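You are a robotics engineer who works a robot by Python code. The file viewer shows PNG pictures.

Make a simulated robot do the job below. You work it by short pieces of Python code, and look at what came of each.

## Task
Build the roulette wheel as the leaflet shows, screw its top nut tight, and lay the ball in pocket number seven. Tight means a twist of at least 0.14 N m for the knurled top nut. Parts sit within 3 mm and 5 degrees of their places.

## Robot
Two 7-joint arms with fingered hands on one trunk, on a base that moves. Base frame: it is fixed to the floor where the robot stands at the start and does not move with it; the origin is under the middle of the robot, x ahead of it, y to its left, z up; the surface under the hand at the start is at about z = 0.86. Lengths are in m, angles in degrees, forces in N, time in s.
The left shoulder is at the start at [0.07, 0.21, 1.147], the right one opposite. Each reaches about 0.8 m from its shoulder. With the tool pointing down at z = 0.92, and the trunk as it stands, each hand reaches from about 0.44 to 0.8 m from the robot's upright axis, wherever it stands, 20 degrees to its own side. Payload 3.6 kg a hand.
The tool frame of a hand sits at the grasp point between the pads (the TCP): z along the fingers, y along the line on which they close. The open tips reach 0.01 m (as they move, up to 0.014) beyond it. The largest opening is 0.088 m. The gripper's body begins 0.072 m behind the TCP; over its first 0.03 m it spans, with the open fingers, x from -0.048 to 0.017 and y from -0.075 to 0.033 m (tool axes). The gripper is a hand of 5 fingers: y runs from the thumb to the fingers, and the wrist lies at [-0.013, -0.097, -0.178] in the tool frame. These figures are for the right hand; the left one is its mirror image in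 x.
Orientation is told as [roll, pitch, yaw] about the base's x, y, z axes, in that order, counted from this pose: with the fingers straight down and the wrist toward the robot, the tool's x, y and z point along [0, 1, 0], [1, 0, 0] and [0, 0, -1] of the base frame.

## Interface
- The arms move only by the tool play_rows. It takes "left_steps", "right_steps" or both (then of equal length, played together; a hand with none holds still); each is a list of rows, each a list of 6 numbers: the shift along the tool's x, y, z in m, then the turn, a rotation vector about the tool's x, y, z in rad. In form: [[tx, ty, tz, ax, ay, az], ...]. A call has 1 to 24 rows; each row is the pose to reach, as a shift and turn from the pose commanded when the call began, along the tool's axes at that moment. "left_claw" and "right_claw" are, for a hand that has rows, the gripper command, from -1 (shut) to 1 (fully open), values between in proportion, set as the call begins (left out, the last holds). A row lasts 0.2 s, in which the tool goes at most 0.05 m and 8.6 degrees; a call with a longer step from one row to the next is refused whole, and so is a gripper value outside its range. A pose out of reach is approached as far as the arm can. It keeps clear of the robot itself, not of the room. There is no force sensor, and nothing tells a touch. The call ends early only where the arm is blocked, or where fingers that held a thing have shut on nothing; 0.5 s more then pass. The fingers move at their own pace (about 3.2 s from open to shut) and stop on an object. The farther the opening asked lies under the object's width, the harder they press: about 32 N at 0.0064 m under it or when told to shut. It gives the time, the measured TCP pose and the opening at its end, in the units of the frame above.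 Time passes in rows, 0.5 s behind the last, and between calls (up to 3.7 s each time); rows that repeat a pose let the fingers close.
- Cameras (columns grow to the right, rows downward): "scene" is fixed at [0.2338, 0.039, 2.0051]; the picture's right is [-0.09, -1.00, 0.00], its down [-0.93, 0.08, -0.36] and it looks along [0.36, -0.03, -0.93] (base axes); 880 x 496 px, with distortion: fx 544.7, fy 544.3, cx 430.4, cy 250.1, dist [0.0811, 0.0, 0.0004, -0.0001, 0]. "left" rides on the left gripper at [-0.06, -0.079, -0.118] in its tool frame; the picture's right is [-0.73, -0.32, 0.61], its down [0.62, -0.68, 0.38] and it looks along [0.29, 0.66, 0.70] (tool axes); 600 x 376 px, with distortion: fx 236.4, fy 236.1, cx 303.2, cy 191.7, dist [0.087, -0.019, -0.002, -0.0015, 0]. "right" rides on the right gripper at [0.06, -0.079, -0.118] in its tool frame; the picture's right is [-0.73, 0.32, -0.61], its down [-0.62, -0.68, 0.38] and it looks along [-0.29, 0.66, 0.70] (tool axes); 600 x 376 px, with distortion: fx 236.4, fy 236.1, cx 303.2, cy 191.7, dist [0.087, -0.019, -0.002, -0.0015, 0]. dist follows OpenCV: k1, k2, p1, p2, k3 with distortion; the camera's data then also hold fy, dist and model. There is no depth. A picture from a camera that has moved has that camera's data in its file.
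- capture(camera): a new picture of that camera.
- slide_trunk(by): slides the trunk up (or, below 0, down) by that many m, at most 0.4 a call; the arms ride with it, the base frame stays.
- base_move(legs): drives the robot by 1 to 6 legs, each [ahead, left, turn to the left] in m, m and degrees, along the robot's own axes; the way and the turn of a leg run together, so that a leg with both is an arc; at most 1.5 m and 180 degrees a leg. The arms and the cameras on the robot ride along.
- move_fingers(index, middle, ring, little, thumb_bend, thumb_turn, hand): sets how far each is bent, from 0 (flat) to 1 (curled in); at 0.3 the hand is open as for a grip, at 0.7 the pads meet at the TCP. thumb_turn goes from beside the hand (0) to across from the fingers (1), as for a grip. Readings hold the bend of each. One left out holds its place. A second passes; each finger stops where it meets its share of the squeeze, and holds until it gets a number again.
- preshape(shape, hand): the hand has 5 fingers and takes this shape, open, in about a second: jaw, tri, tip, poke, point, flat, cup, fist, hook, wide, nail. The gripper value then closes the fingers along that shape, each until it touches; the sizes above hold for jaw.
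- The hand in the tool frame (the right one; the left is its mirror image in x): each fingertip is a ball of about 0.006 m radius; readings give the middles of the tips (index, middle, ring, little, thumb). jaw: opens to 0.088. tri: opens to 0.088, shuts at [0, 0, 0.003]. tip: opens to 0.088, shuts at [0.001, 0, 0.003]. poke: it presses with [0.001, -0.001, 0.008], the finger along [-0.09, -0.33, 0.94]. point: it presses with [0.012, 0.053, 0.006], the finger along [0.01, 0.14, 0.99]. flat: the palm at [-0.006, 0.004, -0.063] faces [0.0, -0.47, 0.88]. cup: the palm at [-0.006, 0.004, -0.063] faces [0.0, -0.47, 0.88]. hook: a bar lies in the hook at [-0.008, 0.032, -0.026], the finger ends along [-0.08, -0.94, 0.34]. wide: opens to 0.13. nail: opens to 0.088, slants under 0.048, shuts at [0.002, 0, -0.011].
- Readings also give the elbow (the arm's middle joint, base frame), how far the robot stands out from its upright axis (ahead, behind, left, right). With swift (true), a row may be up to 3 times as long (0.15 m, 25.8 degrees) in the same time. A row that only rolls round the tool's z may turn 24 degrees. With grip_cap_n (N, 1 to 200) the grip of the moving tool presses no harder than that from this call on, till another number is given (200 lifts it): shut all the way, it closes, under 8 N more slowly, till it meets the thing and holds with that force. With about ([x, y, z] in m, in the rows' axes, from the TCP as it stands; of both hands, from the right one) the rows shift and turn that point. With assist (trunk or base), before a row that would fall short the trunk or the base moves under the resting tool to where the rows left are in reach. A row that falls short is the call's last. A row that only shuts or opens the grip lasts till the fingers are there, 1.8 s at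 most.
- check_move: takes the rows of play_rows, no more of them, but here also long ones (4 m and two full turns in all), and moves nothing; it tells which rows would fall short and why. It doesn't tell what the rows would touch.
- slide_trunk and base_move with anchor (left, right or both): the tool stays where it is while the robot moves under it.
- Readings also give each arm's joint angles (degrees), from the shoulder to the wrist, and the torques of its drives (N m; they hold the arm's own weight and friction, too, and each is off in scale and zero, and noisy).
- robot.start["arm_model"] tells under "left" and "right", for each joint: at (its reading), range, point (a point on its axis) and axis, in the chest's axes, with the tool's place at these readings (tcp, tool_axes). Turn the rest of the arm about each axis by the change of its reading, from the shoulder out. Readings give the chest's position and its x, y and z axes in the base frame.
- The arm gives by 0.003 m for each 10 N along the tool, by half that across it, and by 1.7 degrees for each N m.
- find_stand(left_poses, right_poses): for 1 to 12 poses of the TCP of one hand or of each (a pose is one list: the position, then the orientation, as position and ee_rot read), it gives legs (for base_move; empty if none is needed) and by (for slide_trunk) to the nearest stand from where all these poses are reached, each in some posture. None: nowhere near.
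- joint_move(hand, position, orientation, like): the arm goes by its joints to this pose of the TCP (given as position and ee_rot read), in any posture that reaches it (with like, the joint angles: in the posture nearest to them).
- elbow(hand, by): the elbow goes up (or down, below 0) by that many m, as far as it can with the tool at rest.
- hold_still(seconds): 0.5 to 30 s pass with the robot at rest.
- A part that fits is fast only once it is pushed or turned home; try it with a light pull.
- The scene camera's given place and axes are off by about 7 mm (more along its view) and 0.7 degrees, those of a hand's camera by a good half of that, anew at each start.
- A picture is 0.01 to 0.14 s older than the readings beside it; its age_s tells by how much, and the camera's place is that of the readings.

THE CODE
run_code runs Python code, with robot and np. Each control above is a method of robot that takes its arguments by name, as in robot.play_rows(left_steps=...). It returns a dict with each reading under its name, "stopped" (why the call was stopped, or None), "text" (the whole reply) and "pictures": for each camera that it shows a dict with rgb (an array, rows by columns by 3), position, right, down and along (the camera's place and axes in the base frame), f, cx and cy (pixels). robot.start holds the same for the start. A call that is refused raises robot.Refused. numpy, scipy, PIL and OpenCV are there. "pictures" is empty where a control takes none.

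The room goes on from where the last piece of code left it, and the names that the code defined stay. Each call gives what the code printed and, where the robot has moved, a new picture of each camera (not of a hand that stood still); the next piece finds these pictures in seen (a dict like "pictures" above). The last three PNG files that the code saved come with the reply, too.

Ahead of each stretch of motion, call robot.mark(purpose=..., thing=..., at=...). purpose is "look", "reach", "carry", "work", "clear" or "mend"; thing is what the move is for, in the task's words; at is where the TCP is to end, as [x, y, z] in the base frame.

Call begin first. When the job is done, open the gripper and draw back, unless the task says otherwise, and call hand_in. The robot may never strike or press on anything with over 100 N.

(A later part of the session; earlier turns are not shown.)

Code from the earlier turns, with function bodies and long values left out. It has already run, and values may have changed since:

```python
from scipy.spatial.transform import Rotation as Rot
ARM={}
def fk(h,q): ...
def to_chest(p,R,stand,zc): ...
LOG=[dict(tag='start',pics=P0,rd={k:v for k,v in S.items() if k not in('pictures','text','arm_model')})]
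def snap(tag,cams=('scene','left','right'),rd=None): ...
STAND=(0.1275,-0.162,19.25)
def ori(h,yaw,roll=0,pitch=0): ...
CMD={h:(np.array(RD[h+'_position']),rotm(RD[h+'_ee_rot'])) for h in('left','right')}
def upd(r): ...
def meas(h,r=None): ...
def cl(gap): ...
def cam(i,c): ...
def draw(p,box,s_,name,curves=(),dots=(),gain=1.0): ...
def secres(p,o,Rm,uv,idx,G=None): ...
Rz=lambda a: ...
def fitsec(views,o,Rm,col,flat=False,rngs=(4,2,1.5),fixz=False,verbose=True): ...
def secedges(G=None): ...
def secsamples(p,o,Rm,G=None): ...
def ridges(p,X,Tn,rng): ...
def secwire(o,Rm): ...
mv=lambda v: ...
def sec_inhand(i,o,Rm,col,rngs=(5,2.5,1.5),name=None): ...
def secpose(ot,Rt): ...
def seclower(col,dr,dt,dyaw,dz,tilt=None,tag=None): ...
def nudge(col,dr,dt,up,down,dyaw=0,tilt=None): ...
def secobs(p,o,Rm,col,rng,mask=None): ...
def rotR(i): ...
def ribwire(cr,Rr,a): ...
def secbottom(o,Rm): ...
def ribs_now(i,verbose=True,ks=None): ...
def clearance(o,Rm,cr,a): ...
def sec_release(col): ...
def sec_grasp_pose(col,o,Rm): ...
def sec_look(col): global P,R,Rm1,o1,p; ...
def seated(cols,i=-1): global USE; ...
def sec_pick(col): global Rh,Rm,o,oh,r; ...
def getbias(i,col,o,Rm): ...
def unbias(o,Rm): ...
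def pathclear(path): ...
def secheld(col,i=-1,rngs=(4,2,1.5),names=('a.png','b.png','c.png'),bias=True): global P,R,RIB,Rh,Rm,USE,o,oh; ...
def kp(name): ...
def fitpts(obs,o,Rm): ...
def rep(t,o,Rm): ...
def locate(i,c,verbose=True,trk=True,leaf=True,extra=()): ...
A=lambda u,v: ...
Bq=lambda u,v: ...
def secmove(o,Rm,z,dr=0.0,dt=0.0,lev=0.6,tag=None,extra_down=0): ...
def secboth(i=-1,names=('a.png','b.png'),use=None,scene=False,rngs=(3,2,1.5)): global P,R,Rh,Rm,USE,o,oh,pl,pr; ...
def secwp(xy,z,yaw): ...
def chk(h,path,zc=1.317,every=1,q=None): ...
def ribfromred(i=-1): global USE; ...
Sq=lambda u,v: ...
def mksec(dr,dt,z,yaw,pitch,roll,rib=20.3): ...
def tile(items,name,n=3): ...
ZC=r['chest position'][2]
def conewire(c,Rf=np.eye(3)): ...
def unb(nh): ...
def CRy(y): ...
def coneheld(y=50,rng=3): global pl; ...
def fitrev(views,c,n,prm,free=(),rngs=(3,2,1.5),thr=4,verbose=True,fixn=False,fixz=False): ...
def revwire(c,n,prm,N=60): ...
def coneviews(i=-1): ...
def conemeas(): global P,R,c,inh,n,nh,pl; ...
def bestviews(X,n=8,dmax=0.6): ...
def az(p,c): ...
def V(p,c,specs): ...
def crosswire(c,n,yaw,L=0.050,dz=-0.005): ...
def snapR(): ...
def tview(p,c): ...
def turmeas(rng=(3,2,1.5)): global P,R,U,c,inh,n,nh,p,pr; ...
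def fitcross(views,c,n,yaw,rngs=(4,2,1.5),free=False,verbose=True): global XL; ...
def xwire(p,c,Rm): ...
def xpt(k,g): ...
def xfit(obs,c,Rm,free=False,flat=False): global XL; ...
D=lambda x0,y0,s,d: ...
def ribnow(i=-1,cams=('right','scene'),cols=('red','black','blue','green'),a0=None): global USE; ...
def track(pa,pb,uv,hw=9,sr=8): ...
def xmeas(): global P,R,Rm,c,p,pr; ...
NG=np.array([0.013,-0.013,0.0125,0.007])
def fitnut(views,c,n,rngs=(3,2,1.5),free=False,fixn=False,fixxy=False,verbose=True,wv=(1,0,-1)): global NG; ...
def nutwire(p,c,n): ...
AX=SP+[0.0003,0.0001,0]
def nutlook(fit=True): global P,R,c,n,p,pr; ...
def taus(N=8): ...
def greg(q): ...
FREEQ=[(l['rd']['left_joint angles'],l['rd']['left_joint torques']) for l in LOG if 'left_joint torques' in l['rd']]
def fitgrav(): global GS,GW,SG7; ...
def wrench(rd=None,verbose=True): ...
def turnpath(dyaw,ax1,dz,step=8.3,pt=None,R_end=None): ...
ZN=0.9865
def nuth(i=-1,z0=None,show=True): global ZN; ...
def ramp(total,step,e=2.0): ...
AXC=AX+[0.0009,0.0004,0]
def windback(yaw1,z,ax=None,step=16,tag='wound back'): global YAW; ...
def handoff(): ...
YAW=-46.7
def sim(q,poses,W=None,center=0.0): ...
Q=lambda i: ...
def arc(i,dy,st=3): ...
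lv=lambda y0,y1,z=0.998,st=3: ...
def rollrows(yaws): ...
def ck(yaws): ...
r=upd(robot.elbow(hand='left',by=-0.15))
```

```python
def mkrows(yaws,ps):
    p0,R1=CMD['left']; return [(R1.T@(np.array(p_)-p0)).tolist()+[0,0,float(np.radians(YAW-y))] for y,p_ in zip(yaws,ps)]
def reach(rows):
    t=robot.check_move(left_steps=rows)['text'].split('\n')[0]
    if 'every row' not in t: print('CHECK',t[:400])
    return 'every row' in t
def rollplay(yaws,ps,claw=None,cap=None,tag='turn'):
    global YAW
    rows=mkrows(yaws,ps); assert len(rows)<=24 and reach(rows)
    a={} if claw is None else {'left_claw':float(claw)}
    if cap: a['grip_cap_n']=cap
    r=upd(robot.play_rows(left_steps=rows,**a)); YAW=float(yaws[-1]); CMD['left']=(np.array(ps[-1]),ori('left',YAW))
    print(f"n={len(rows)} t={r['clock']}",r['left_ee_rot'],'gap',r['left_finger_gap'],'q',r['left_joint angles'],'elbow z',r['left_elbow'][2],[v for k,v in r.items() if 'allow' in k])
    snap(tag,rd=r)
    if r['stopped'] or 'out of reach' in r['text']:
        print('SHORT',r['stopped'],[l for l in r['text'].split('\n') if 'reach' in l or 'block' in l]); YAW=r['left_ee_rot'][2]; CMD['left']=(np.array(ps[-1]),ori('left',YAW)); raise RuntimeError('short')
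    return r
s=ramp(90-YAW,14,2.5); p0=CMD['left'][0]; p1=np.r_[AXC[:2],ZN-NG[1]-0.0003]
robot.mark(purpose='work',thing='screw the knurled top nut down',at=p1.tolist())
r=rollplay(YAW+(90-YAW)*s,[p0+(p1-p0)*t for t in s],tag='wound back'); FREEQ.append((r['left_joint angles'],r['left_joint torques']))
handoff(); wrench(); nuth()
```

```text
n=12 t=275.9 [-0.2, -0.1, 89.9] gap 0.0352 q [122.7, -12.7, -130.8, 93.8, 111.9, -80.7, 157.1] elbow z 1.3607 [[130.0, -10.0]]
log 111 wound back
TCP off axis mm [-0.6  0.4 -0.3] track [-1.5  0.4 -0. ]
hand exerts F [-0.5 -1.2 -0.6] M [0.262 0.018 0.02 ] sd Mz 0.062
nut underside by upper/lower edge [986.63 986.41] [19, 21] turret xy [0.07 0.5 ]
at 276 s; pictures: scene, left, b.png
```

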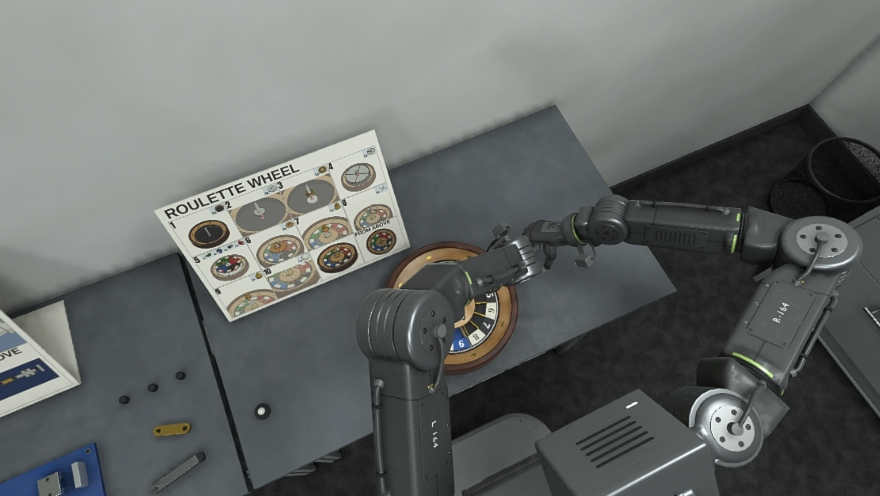

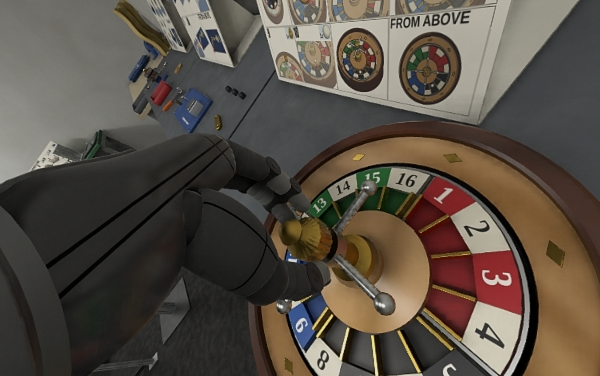

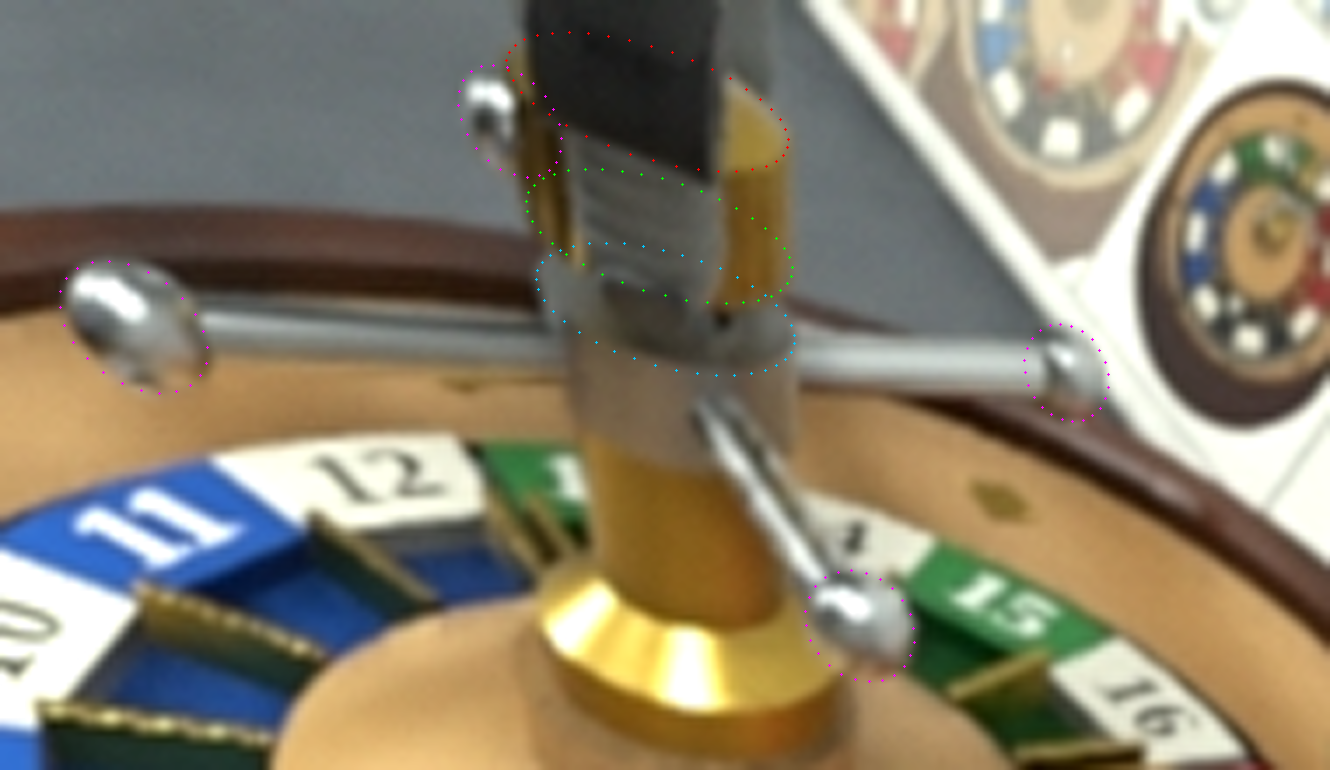

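```python
ck(YAW-210*ramp(210,12))
ck(YAW-180*ramp(180,8.4))
ck(list(np.arange(72.5,-121,-17.5))+list(np.arange(-102.5,91,17.5)))
ck([-120,90,-120])
ck([-130,90,-130])
print(np.round(sim(Q(111),lv(90,-130))[::5],2))
```

```text
[84, 72, 60, 49, 37, 25, 14, 2, -9, -20, -32, -44, -55, -67, -79, -90, -102, -114, -120] every row is in reach
[85, 77, 69, 61, 53, 44, 36, 28, 20, 12, 4, -4, -12, -20, -28, -36, -45, -53, -61, -69, -77, -85, -90] every row is in reach
[72, 55, 37, 20, 2, -15, -32, -50, -67, -85, -102, -120, -102, -85, -67, -50, -32, -15, 2, 20, 37, 55, 72, 90] every row is in reach
[-120, 90, -120] every row is in reach
[-130, 90, -130] every row is in reach
[[ 121.79  -13.18 -131.09   92.5   112.03  -80.95  156.43    0.  ]
 [ 124.15  -11.47 -130.81   99.53  103.64  -75.35  150.25    0.  ]
 [ 126.23   -9.21 -131.11  106.19   94.56  -69.27  144.4     0.  ]
 [ 127.92   -6.41 -132.08  112.12   84.73  -62.78  138.61    0.  ]
 [ 129.09   -3.05 -133.67  116.93   74.3   -55.88  132.49    0.  ]
 [ 129.64    0.84 -135.69  120.28   63.84  -48.37  125.5     0.  ]
 [ 129.74    4.9  -137.95  121.85   54.42  -39.7   117.16    0.  ]
 [ 129.82    8.22 -140.53  121.5    47.03  -29.11  107.71    0.  ]
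 [ 130.27    9.69 -143.71  119.26   41.47  -16.35   98.47    0.  ]
 [ 130.58    9.31 -147.    115.34   36.96   -2.42   89.98    0.  ]
 [ 112.75   26.23 -125.54  110.08  108.54  -23.75   -8.42    0.  ]
 [ 103.11   28.95 -114.26  103.85  119.07  -37.23  -35.04    0.  ]
 [  97.5    27.49 -107.57   97.01  125.65  -49.51  -54.54    0.  ]
 [  94.33   24.04 -103.74   89.93  129.56  -61.29  -70.29    0.  ]
 [  92.62   19.59 -101.73   82.99  131.43  -72.48  -83.95    0.  ]]
at 276 s; pictures: scene
```

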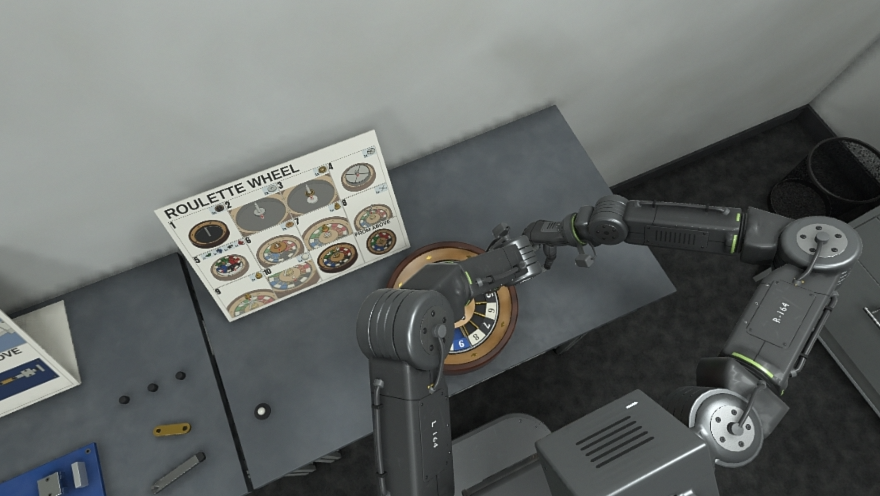

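```python
PITCH=0.0014
def stroke(yaw1=-120,cap=10,step=12,d0=(0,0,0),ax1=None,tag='stroke'):
    s=ramp(yaw1-YAW,step); p0=CMD['left'][0]+np.array(d0); ax1=AXC if ax1 is None else ax1; p1=np.r_[ax1[:2],p0[2]+PITCH*(yaw1-YAW)/360]
    return rollplay([YAW]*4+list(YAW+(yaw1-YAW)*s),[p0]*4+[p0+(p1-p0)*t for t in s],claw=-1,cap=cap,tag=tag)
r=stroke(d0=(0.0004,-0.0003,-0.0005)); print(r['left_fingertips'])
handoff(); wrench(); nuth()
ck(YAW+210*ramp(210,15,2.5))
```

```text
n=23 t=281.8 [0.0, -0.3, -120.1] gap 0.0179 q [92.4, 19.5, -101.3, 83.0, 131.2, -73.6, -85.4] elbow z 1.2249 [[30.0, -60.0]]
log 112 stroke
[[-0.0072, 0.0144, 0.0035], [0.0078, 0.0134, 0.0045], [0.0209, -0.0039, -0.0553], [0.0311, -0.0051, -0.0593], [0.0002, -0.0157, 0.0024]]
TCP off axis mm [-0.6 -0.1 -3.4] track [-1.5 -0.1 -1.6]
hand exerts F [ 4.  -1.5  0.4] M [-0.056  0.031  0.003] sd Mz 0.074
nut underside by upper/lower edge [986.02 985.55] [18, 17] turret xy [-0.02  0.57]
[-114, -102, -87, -73, -58, -44, -29, -15, 0, 14, 28, 43, 57, 72, 84, 89] every row is in reach
at 282 s; pictures: scene, left, b.png
```

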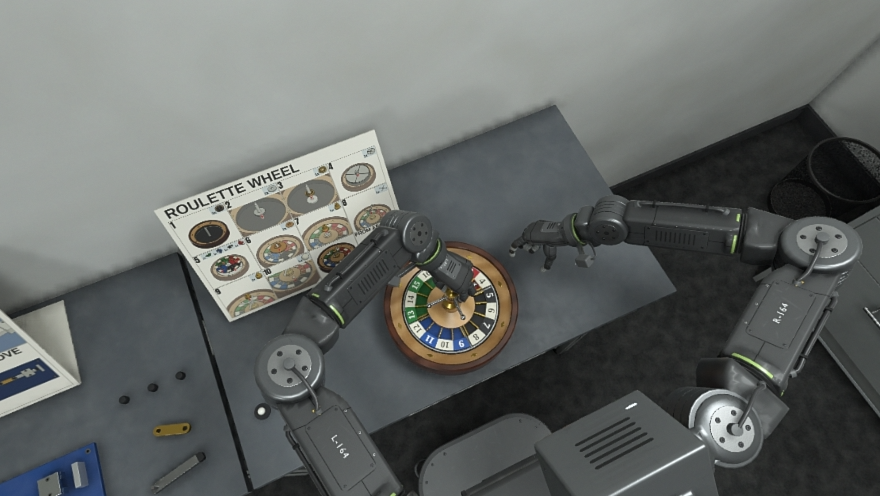

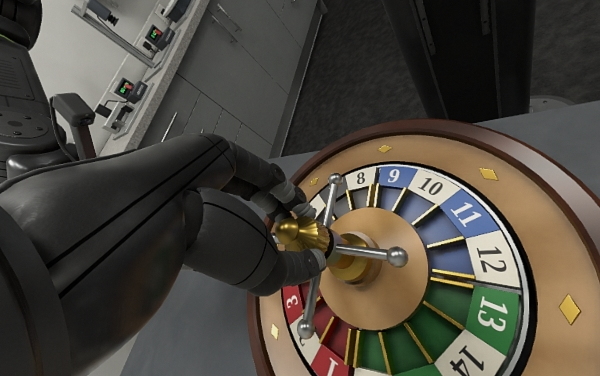

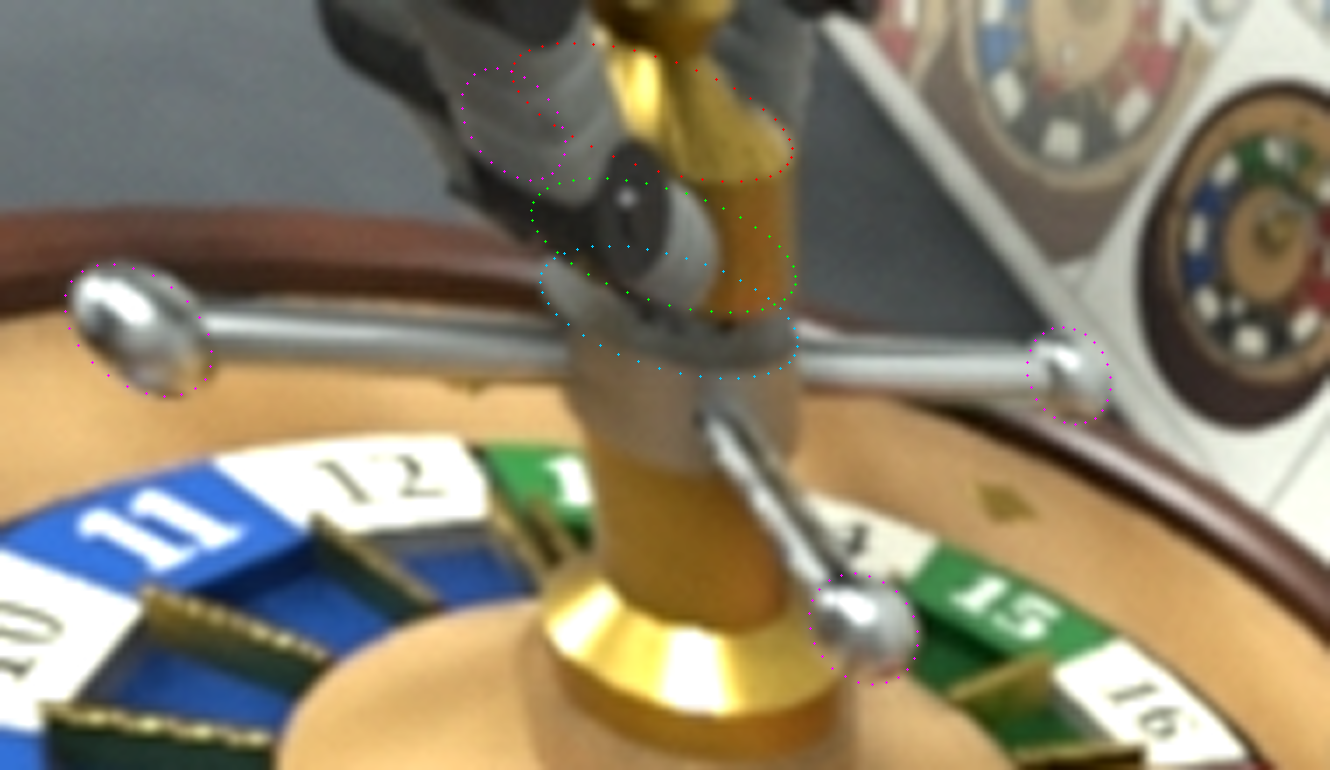

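```python
for lo_ in (-120,-130):
  for hi_ in (30,45,60,75,90):
    q=Q(112); res=[]
    if lo_<-120: q=sim(q,lv(-120,lo_))[-1][:7]
    for cyc in range(2):
        A_=sim(q,lv(lo_,hi_,0.994)); B_=sim(A_[-1][:7],lv(hi_,lo_,0.994)); q=B_[-1][:7]
        res.append([round(float(x),1) for x in (A_[:,5].max(),np.abs(np.diff(A_[:,:7],axis=0)).max()/3,B_[:,5].max(),np.abs(np.diff(B_[:,:7],axis=0)).max()/3,max(A_[:,7].max(),B_[:,7].max())*1000)])
    print(lo_,hi_,res)
```

```text
-120 30 [[-9.9, 4.9, -7.1, 6.6, 0.0], [-4.7, 6.7, -7.0, 6.6, 0.0]]
-120 45 [[-9.9, 5.0, 69.2, 36.8, 0.0], [69.2, 19.5, 66.2, 28.4, 101.8]]
-120 60 [[-9.8, 5.0, -1.0, 24.0, 0.0], [-2.0, 15.8, -1.0, 24.0, 0.0]]
-120 75 [[-9.8, 5.1, 64.2, 21.5, 0.0], [64.2, 23.3, 64.2, 21.5, 0.0]]
-120 90 [[-9.8, 5.1, 64.4, 21.9, 0.0], [64.4, 22.7, 64.4, 21.9, 0.0]]
-130 30 [[-10.4, 5.1, -5.9, 8.2, 0.0], [-0.6, 8.8, -1.2, 7.5, 0.2]]
-130 45 [[-10.3, 5.1, -0.8, 7.4, 0.1], [-3.2, 14.6, -0.6, 25.5, 0.1]]
-130 60 [[-10.3, 5.0, -0.6, 27.2, 0.1], [-0.6, 25.4, -0.6, 27.2, 0.2]]
-130 75 [[-10.2, 5.0, -0.6, 28.6, 0.0], [5.5, 22.5, -0.6, 28.6, 296.8]]
-130 90 [[-10.2, 4.9, -0.7, 29.8, 0.0], [5.5, 22.5, -0.7, 29.7, 358.4]]
at 282 s; pictures: none, as the robot has not moved
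```

```python
PITCH=0.00125; HIST=[(0,987.35),(220,986.5),(430,985.9)]; TOT=430
A_HI=AX+[0.0013,0.0001,0]; A_LO=AX+[0.0007,0.0007,0]
def windback(yaw1=90,step=15):
    s=ramp(yaw1-YAW,step,2.5); p0=CMD['left'][0]; pm=np.r_[p0[:2],max(p0[2],ZN-NG[1]+0.0005)]; p1=np.r_[A_HI[:2],ZN-NG[1]-0.0008]
    r=rollplay([YAW]*3+list(YAW+(yaw1-YAW)*s),[p0]*3+[p0+(pm-p0)*min(1,t*8)+(p1-pm)*t for t in s],claw=cl(0.035),tag='wound back')
    FREEQ.append((r['left_joint angles'],r['left_joint torques'])); return r
def stroke(yaw1=-120,cap=10,step=12,tag='stroke'):
    global TOT
    s=ramp(yaw1-YAW,step); p0=CMD['left'][0]; f=(YAW-yaw1)/210; p1=np.r_[(p0+(A_LO-A_HI)*f)[:2],p0[2]+PITCH*(yaw1-YAW)/360+0.001*f]; TOT+=YAW-yaw1
    return rollplay([YAW]*4+list(YAW+(yaw1-YAW)*s),[p0]*4+[p0+(p1-p0)*t for t in s],claw=-1,cap=cap,tag=tag)
def cycle(yaw1=-120,cap=10):
    r=windback(); P=handoff(); nuth(show=False); assert np.linalg.norm((P-AX-[0,0.0004,0])[:2])<0.0028
    r=stroke(yaw1,cap); P=handoff(); F,M=wrench(); o_=nuth(z0=ZN-0.0006); HIST.append((TOT,round(ZN*1000,2))); print(r['left_fingertips'][:2],r['left_fingertips'][4],HIST[-3:]); return F,M
robot.mark(purpose='work',thing='screw the knurled top nut down',at=(AX+[0,0,0.997]).tolist())
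cycle()
```

```text
n=19 t=287.0 [-0.1, -0.1, 89.6] gap 0.0345 q [122.2, -12.9, -130.9, 93.4, 111.5, -80.7, 157.1] elbow z 1.3567 [[130.0, -10.0]]
log 113 wound back
TCP off axis mm [ 0.7 -0.6 -2.6] track [-0.6 -0.3 -1.8]
nut underside by upper/lower edge [985.83 985.36] [18, 22] turret xy [0.06 0.48]
n=23 t=293.1 [0.0, 0.3, -120.3] gap 0.0197 q [93.1, 19.3, -102.1, 83.0, 131.6, -73.4, -85.6] elbow z 1.225 [[30.0, -60.0]]
log 114 stroke
TCP off axis mm [-0.5  0.2 -3.7] track [-1.2 -0.1 -3.4]
hand exerts F [3.2 0.  2.6] M [ 0.021 -0.187  0.152] sd Mz 0.073
nut underside by upper/lower edge [985.34 984.81] [17, 15] turret xy [0.03 0.52]
[[-0.0076, 0.0152, 0.0038], [0.0076, 0.0149, 0.0029]] [0.0004, -0.0157, 0.0025] [(220, 986.5), (430, 985.9), (640.0, np.float64(985.34))]
at 293 s; pictures: scene, b.png
```

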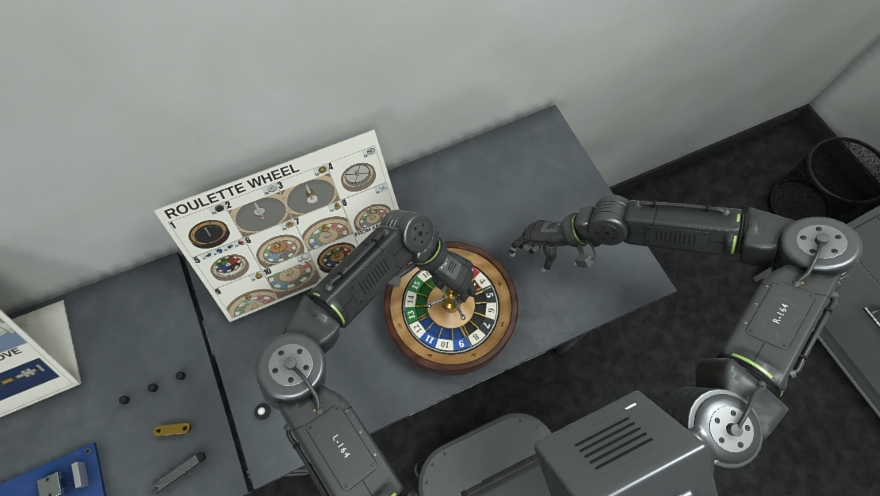

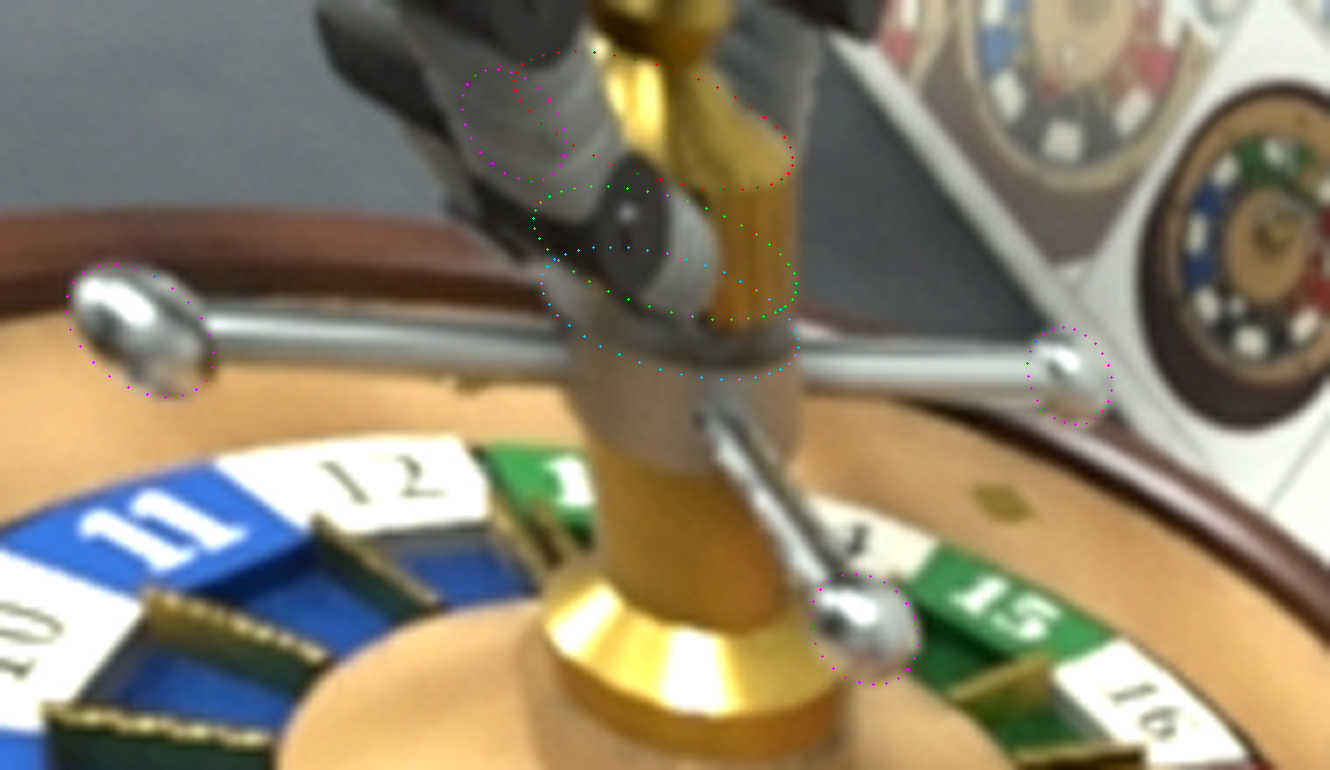

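```python
ZOFF=0.0005
def windback(yaw1=90,step=15):
    s=ramp(yaw1-YAW,step,2.5); p0=CMD['left'][0]; pm=np.r_[p0[:2],max(p0[2],ZN-NG[1]+ZOFF+0.0012)]; p1=np.r_[A_HI[:2],ZN-NG[1]+ZOFF]
    r=rollplay([YAW]*3+list(YAW+(yaw1-YAW)*s),[p0]*3+[p0+(pm-p0)*min(1,t*12)+(p1-pm)*t for t in s],claw=cl(0.035),tag='wound back')
    FREEQ.append((r['left_joint angles'],r['left_joint torques'])); return r
A_HI=AX+[0.001,0.0003,0]
for k in range(3):
    z0=ZN; F,M=cycle()
    if z0-ZN<0.00035 or np.linalg.norm(F)>12: print('stop'); break
```

```text
n=19 t=298.3 [-0.2, -0.2, 89.9] gap 0.0358 q [122.7, -13.4, -131.2, 93.2, 112.2, -80.5, 156.9] elbow z 1.3588 [[130.0, -10.0]]
log 115 wound back
TCP off axis mm [ 0.8 -1.1 -1.1] track [-0.2 -1.  -1.6]
nut underside by upper/lower edge [985.09 984.9 ] [25, 23] turret xy [0.01 0.48]
n=23 t=304.5 [0.0, 0.3, -120.4] gap 0.0183 q [92.7, 19.3, -101.5, 82.9, 131.2, -73.8, -85.4] elbow z 1.2248 [[30.0, -60.0]]
log 116 stroke
TCP off axis mm [-0.3  0.8 -2. ] track [-1.   0.5 -3. ]
hand exerts F [ 3.2 -2.1  2.2] M [-0.011 -0.159  0.114] sd Mz 0.073
nut underside by upper/lower edge [984.51 984.23] [18, 20] turret xy [-0.05  0.58]
[[-0.0082, 0.0139, 0.0036], [0.0068, 0.0155, 0.0033]] [0.0005, -0.0148, 0.0021] [(430, 985.9), (640.0, np.float64(985.34)), (850.0, np.float64(984.51))]
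n=19 t=310.0 [-0.1, 0.1, 89.7] gap 0.0339 q [122.5, -13.1, -131.0, 93.3, 111.9, -80.6, 156.8] elbow z 1.3578 [[130.0, -10.0]]
log 117 wound back
TCP off axis mm [ 0.5 -0.5 -0.6] track [-0.5 -0.4 -1.1]
nut underside by upper/lower edge [984.37 983.99] [20, 20] turret xy [-0.02  0.49]
n=23 t=315.9 [0.1, 0.2, -120.2] gap 0.0177 q [93.0, 19.6, -101.9, 83.3, 131.4, -73.4, -85.6] elbow z 1.2274 [[30.0, -60.0]]
log 118 stroke
TCP off axis mm [-1.2  1.2 -1.7] track [-1.9  0.9 -2.7]
hand exerts F [ 4.8 -1.5  2.9] M [-0.046  0.025 -0.001] sd Mz 0.073
nut underside by upper/lower edge [983.74 983.3 ] [19, 23] turret xy [-0.01  0.55]
[[-0.0069, 0.0145, 0.0044], [0.0063, 0.016, 0.0022]] [-0.0002, -0.0166, 0.0025] [(640.0, np.float64(985.34)), (850.0, np.float64(984.51)), (1060.0, np.float64(983.74))]
n=19 t=321.1 [0.1, -0.2, 89.8] gap 0.0357 q [122.0, -12.6, -130.6, 93.4, 111.5, -81.2, 157.0] elbow z 1.3559 [[130.0, -10.0]]
log 119 wound back
TCP off axis mm [-0.3  0.2 -0. ] track [-1.3  0.3 -0.5]
nut underside by upper/lower edge [983.74 983.33] [18, 24] turret xy [0.06 0.48]
n=23 t=327.0 [0.2, 0.2, -119.9] gap 0.0192 q [93.3, 19.5, -102.1, 83.3, 131.9, -72.9, -85.3] elbow z 1.2243 [[30.0, -60.0]]
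log 120 stroke
TCP off axis mm [ 0.1 -0.3 -1.5] track [-0.6 -0.6 -2.3]
hand exerts F [ 3.1 -0.7  2.8] M [ 0.028  0.04  -0.023] sd Mz 0.074
nut underside by upper/lower edge [983.17 982.54] [16, 20] turret xy [-0.    0.58]
[[-0.007, 0.0157, 0.0027], [0.0075, 0.0145, 0.0037]] [0.0006, -0.0169, 0.0025] [(850.0, np.float64(984.51)), (1060.0, np.float64(983.74)), (1270.0, np.float64(983.17))]
at 327 s; pictures: scene, b.png
```

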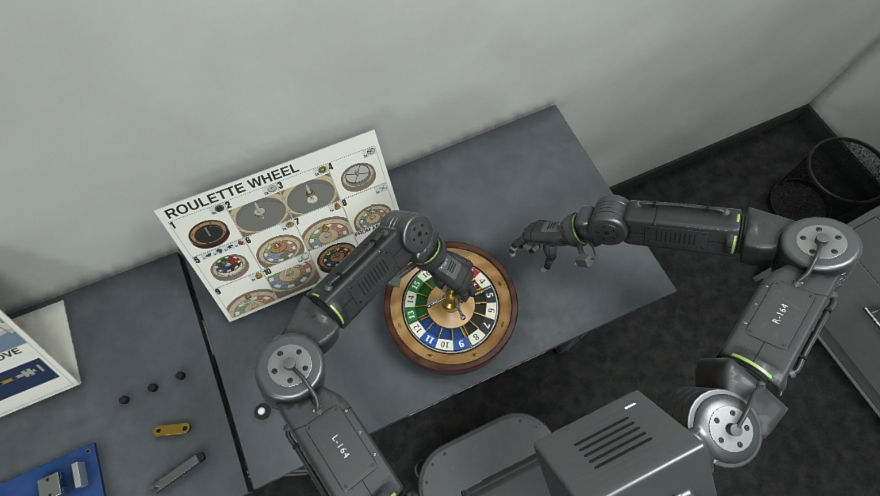

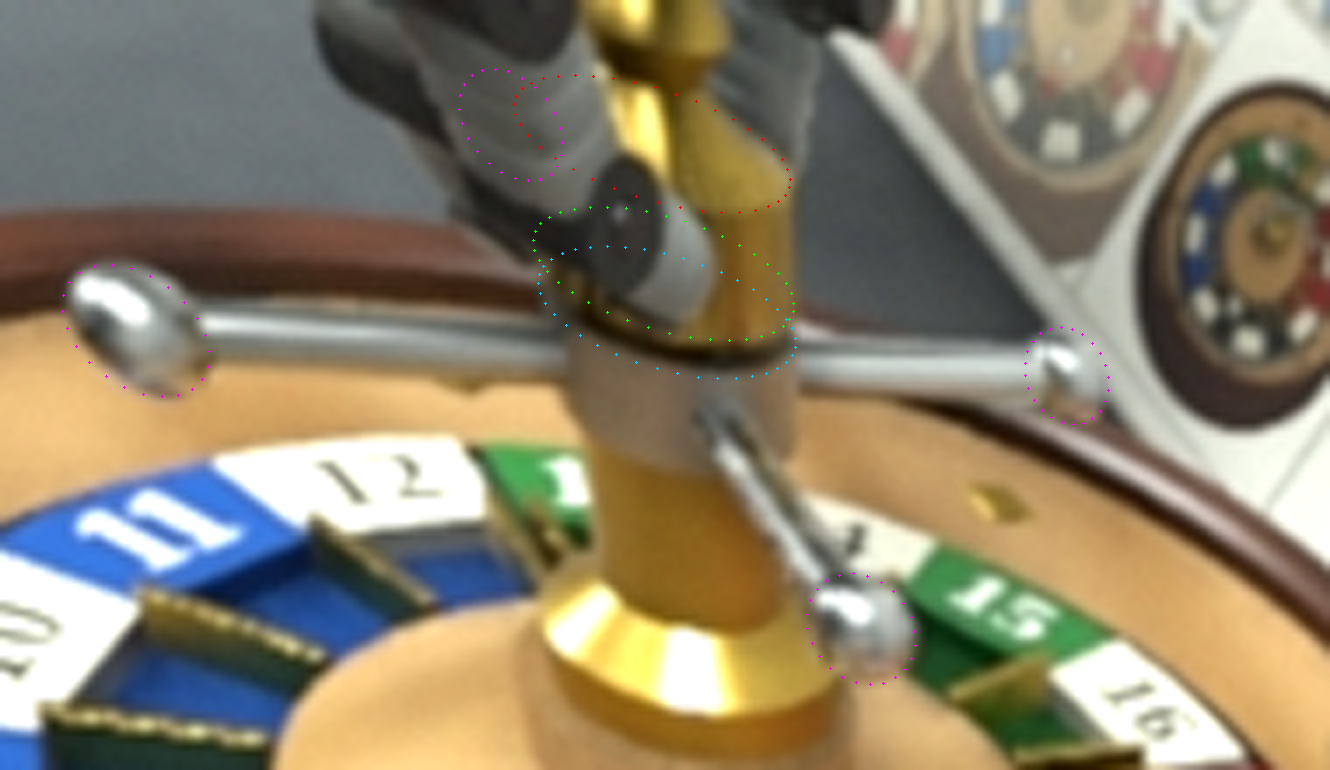

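```python
A_LO=AX+[0.0004,0.0008,0]; ZOFF=0.0008
for k in range(3):
    z0=ZN; F,M=cycle(cap=8)
    if z0-ZN<0.0004 or np.linalg.norm(F)>12 or M[2]<-0.12: print('stop'); break
```

```text
n=19 t=332.4 [-0.1, -0.2, 90.0] gap 0.0344 q [122.3, -13.0, -130.9, 93.3, 111.8, -80.9, 157.0] elbow z 1.3558 [[130.0, -10.0]]
log 121 wound back
TCP off axis mm [ 0.3 -1.  -0.1] track [-0.7 -0.9 -0.9]
nut underside by upper/lower edge [983.12 982.5 ] [24, 21] turret xy [-0.01  0.48]
n=23 t=338.3 [0.3, 0.0, -120.1] gap 0.0168 q [93.8, 19.5, -102.5, 83.2, 132.5, -72.9, -85.9] elbow z 1.2293 [[30.0, -60.0]]
log 122 stroke
TCP off axis mm [ 1.5 -0.9 -0.8] track [ 1.1 -1.3 -1.9]
hand exerts F [-2.1  2.4  3.3] M [-0.021  0.144 -0.209] sd Mz 0.074
nut underside by upper/lower edge [982.49 981.91] [12, 29] turret xy [-0.05  0.51]
[[-0.0086, 0.0154, 0.0041], [0.0065, 0.0142, 0.0035]] [0.0013, -0.0156, 0.0032] [(1060.0, np.float64(983.74)), (1270.0, np.float64(983.17)), (1480.0, np.float64(982.49))]
stop
at 338 s; pictures: scene, b.png
```

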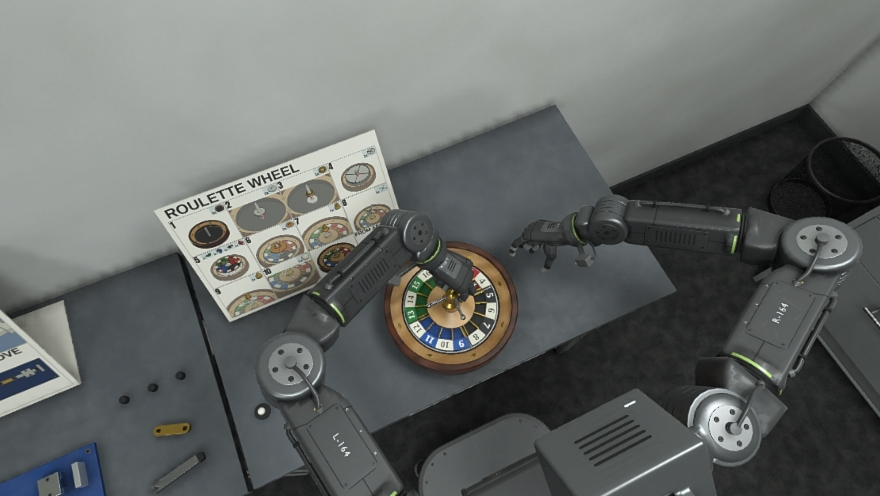

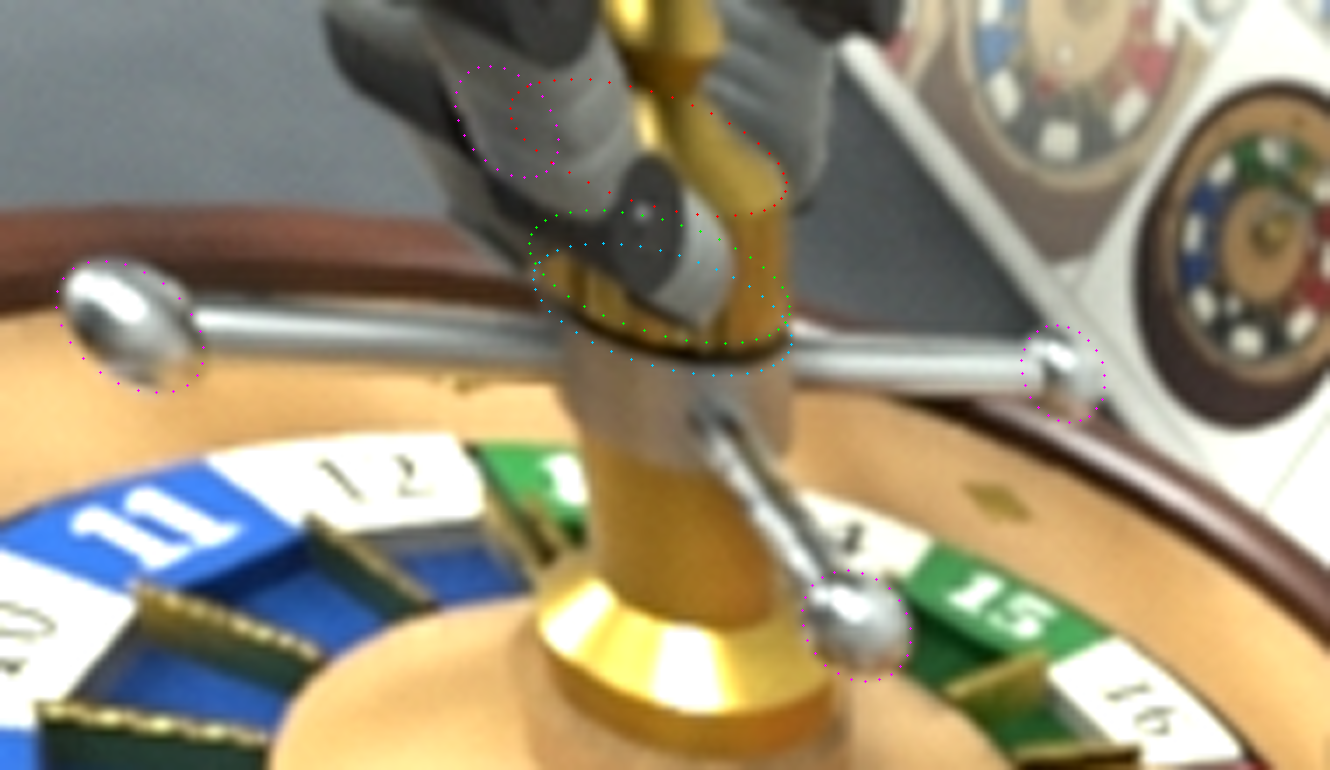

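```python
fitgrav()
for i in (112,114,116,118,120,122): print(i,LOG[i]['rd']['left_joint torques'],end=' '); wrench(LOG[i]['rd'])
p0=CMD['left'][0]; r=rollplay([-122.5,-127.5,-130],[p0]*3,tag='stroke more'); TOT+=10
print(r['left_joint torques'],r['left_fingertips']); handoff(); wrench(); nuth()
tile([draw(cam(i,'left'),(265,195,345,275),7,None,gain=1.4) for i in (-6,-4,-2,-1)],'a.png',2)
```

```text
sd [0.2514 0.4073 0.1533 0.1854 0.0281 0.0429 0.0184] scale [0.9924 1.0085 0.9678 1.0248 0.9646 1.0363 1.0004] 113
112 [13.3, 0.01, 6.46, -1.23, 0.13, 0.7, -0.18] hand exerts F [ 3.9 -1.3  0.4] M [-0.036  0.029 -0.003] sd Mz 0.075
114 [14.85, 1.08, 6.54, -1.22, 0.04, 0.59, -0.1] hand exerts F [3.2 0.2 2.5] M [ 0.035 -0.178  0.143] sd Mz 0.073
116 [14.15, 0.36, 7.06, -0.77, 0.32, 0.81, -0.14] hand exerts F [ 3.1 -1.9  2.2] M [ 0.002 -0.153  0.106] sd Mz 0.074
118 [14.35, 0.16, 7.41, -1.54, 0.26, 0.82, -0.19] hand exerts F [ 4.8 -1.3  3. ] M [-0.026  0.024 -0.008] sd Mz 0.074
120 [13.96, 0.13, 6.99, -1.21, 0.28, 0.39, -0.12] hand exerts F [ 3.  -0.6  2.8] M [ 0.046  0.036 -0.027] sd Mz 0.074
122 [13.51, 0.31, 5.65, -0.26, 0.52, -0.99, -0.05] hand exerts F [-2.1  2.4  3.2] M [-0.008  0.138 -0.205] sd Mz 0.074
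n=3 t=339.4 [0.0, 0.0, -130.0] gap 0.0183 q [95.6, 15.4, -106.4, 78.8, 136.2, -77.8, -96.5] elbow z 1.2374 [[20.0, -80.0]]
log 123 stroke more
[14.71, -0.29, 6.93, -1.16, 0.64, -0.04, -0.15] [[-0.0086, 0.0138, 0.0032], [0.007, 0.0154, 0.0029], [0.0207, -0.004, -0.055], [0.0309, -0.0037, -0.0586], [-0.0009, -0.0162, 0.0031]]
TCP off axis mm [-0.4  0.2 -0.5] track [-0.8 -0.2 -2.2]
hand exerts F [ 1.9 -1.   4.6] M [-0.001  0.086 -0.123] sd Mz 0.071
nut underside by upper/lower edge [982.45 981.94] [19, 29] turret xy [0.06 0.52]
at 339 s; pictures: scene, left, b.png, a.png
```

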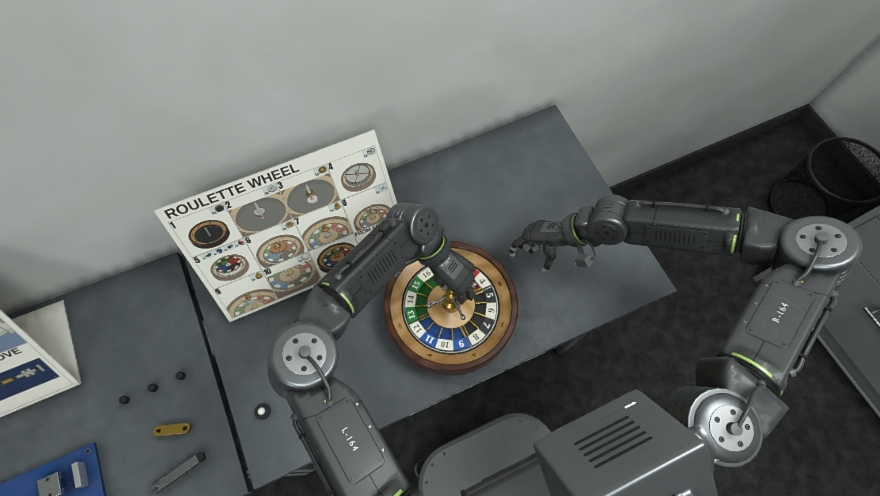

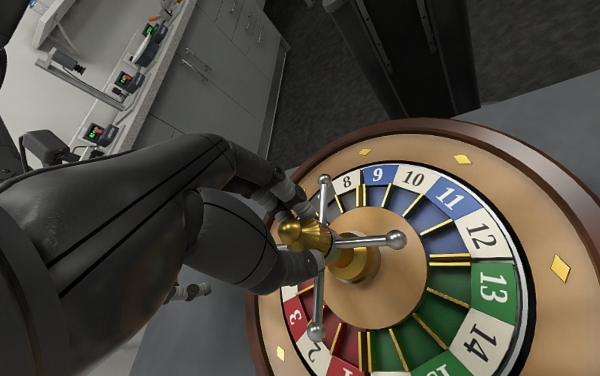

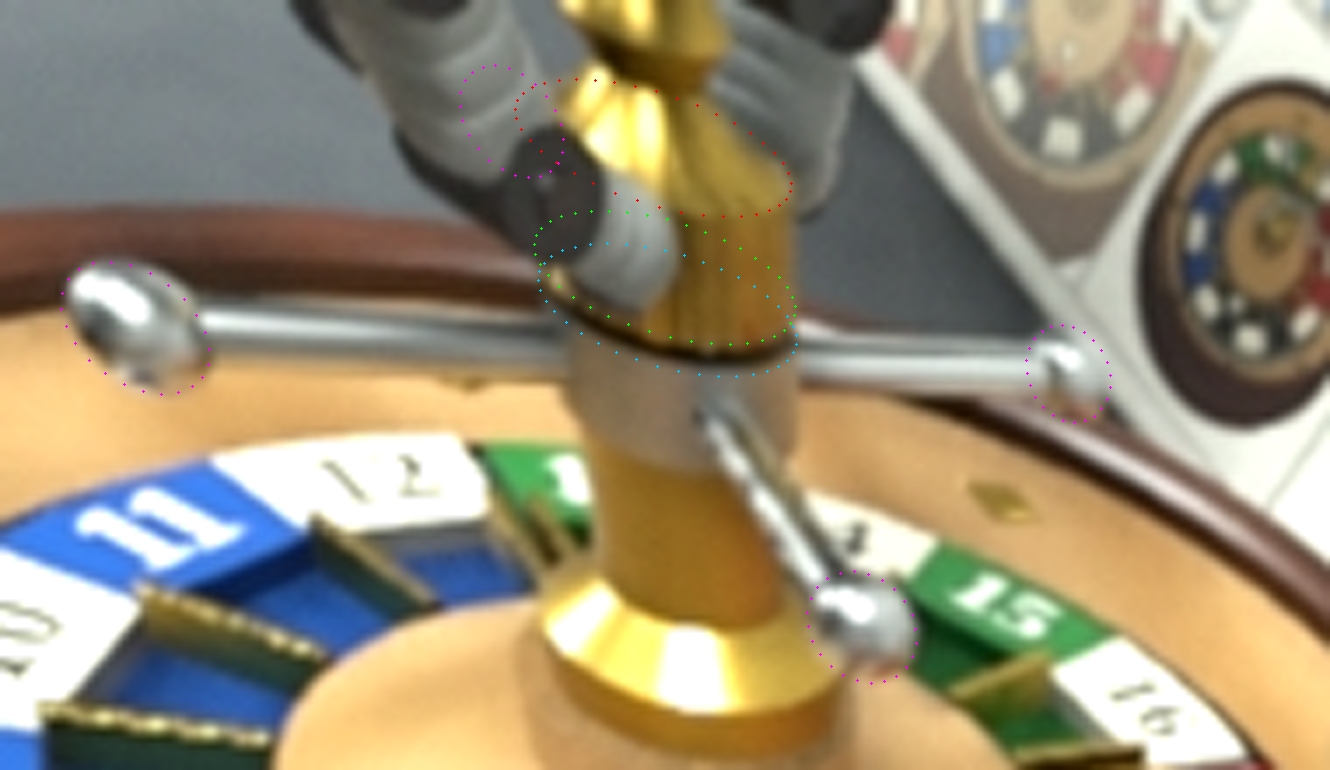

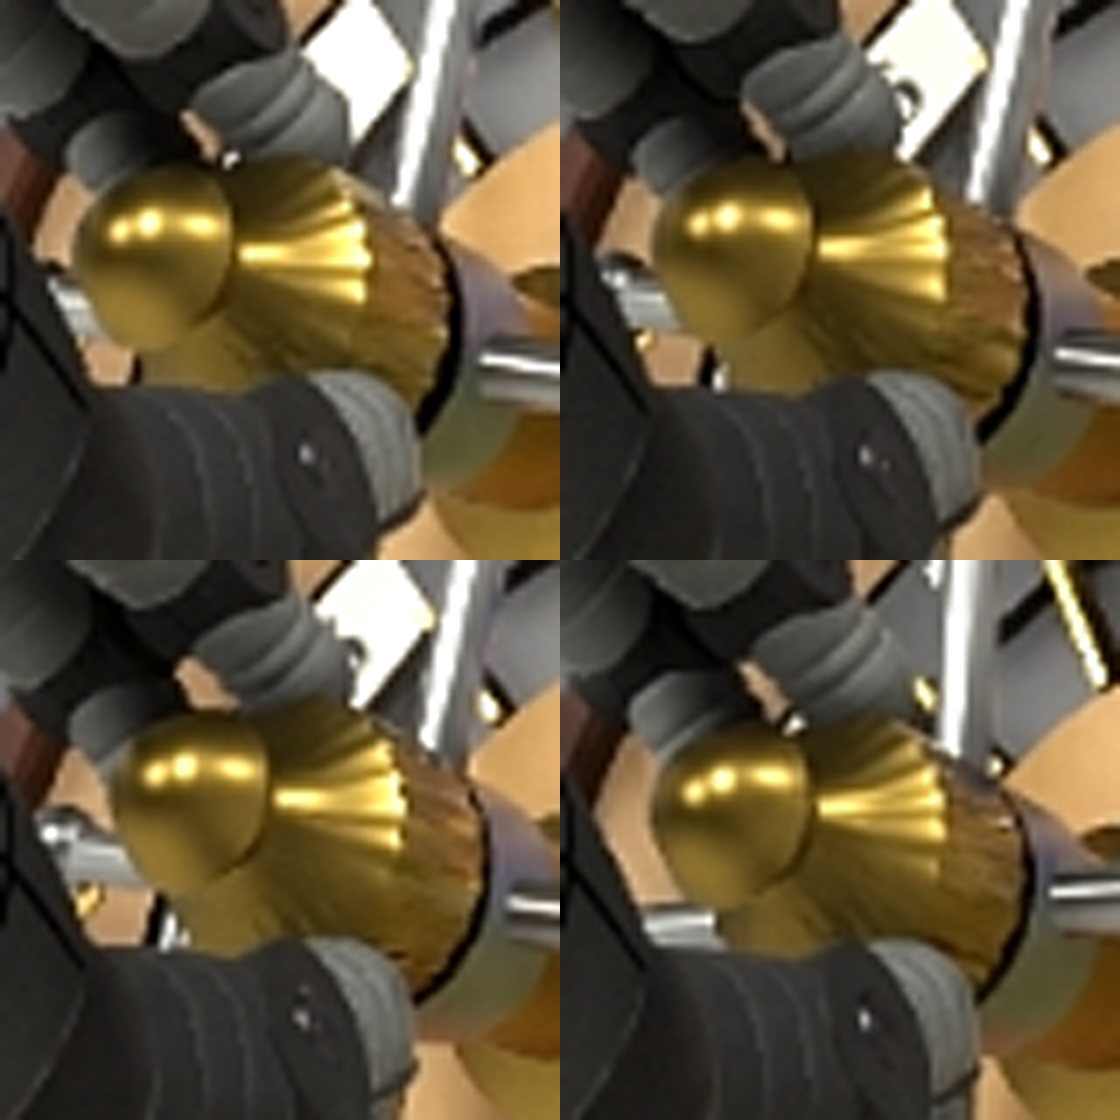

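```python
F,M=cycle(cap=8)
tile([draw(cam(i,'left'),(265,195,345,275),7,None,gain=1.4) for i in (-6,-4,-3,-1)],'a.png',2)
```

```text
n=20 t=345.3 [0.1, -0.2, 90.0] gap 0.0345 q [121.6, -12.6, -130.4, 93.2, 111.2, -81.5, 157.2] elbow z 1.3515 [[130.0, -10.0]]
log 124 wound back
TCP off axis mm [ 0.  -0.6 -0.5] track [-1.  -0.5 -1.3]
nut underside by upper/lower edge [982.42 981.99] [19, 17] turret xy [0.02 0.53]
n=23 t=351.3 [0.4, 0.3, -120.3] gap 0.0101 q [91.6, 19.6, -100.8, 83.5, 130.0, -73.3, -85.1] elbow z 1.2231 [[30.0, -60.0]]
log 125 stroke
TCP off axis mm [-4.8 -4.5 -2.1] track [-5.2 -4.9 -3.2]
hand exerts F [12.9  7.   6.1] M [-0.136  0.004  0.118] sd Mz 0.074
nut underside by upper/lower edge [982.66 979.93] [20, 24] turret xy [-0.29  0.48]
[[-0.0063, 0.0118, 0.0034], [0.0074, 0.0098, 0.0029]] [-0.0124, 0.0062, -0.0049] [(1270.0, np.float64(983.17)), (1480.0, np.float64(982.49)), (1700.0, np.float64(982.66))]
at 351 s; pictures: scene, left, b.png, a.png
```

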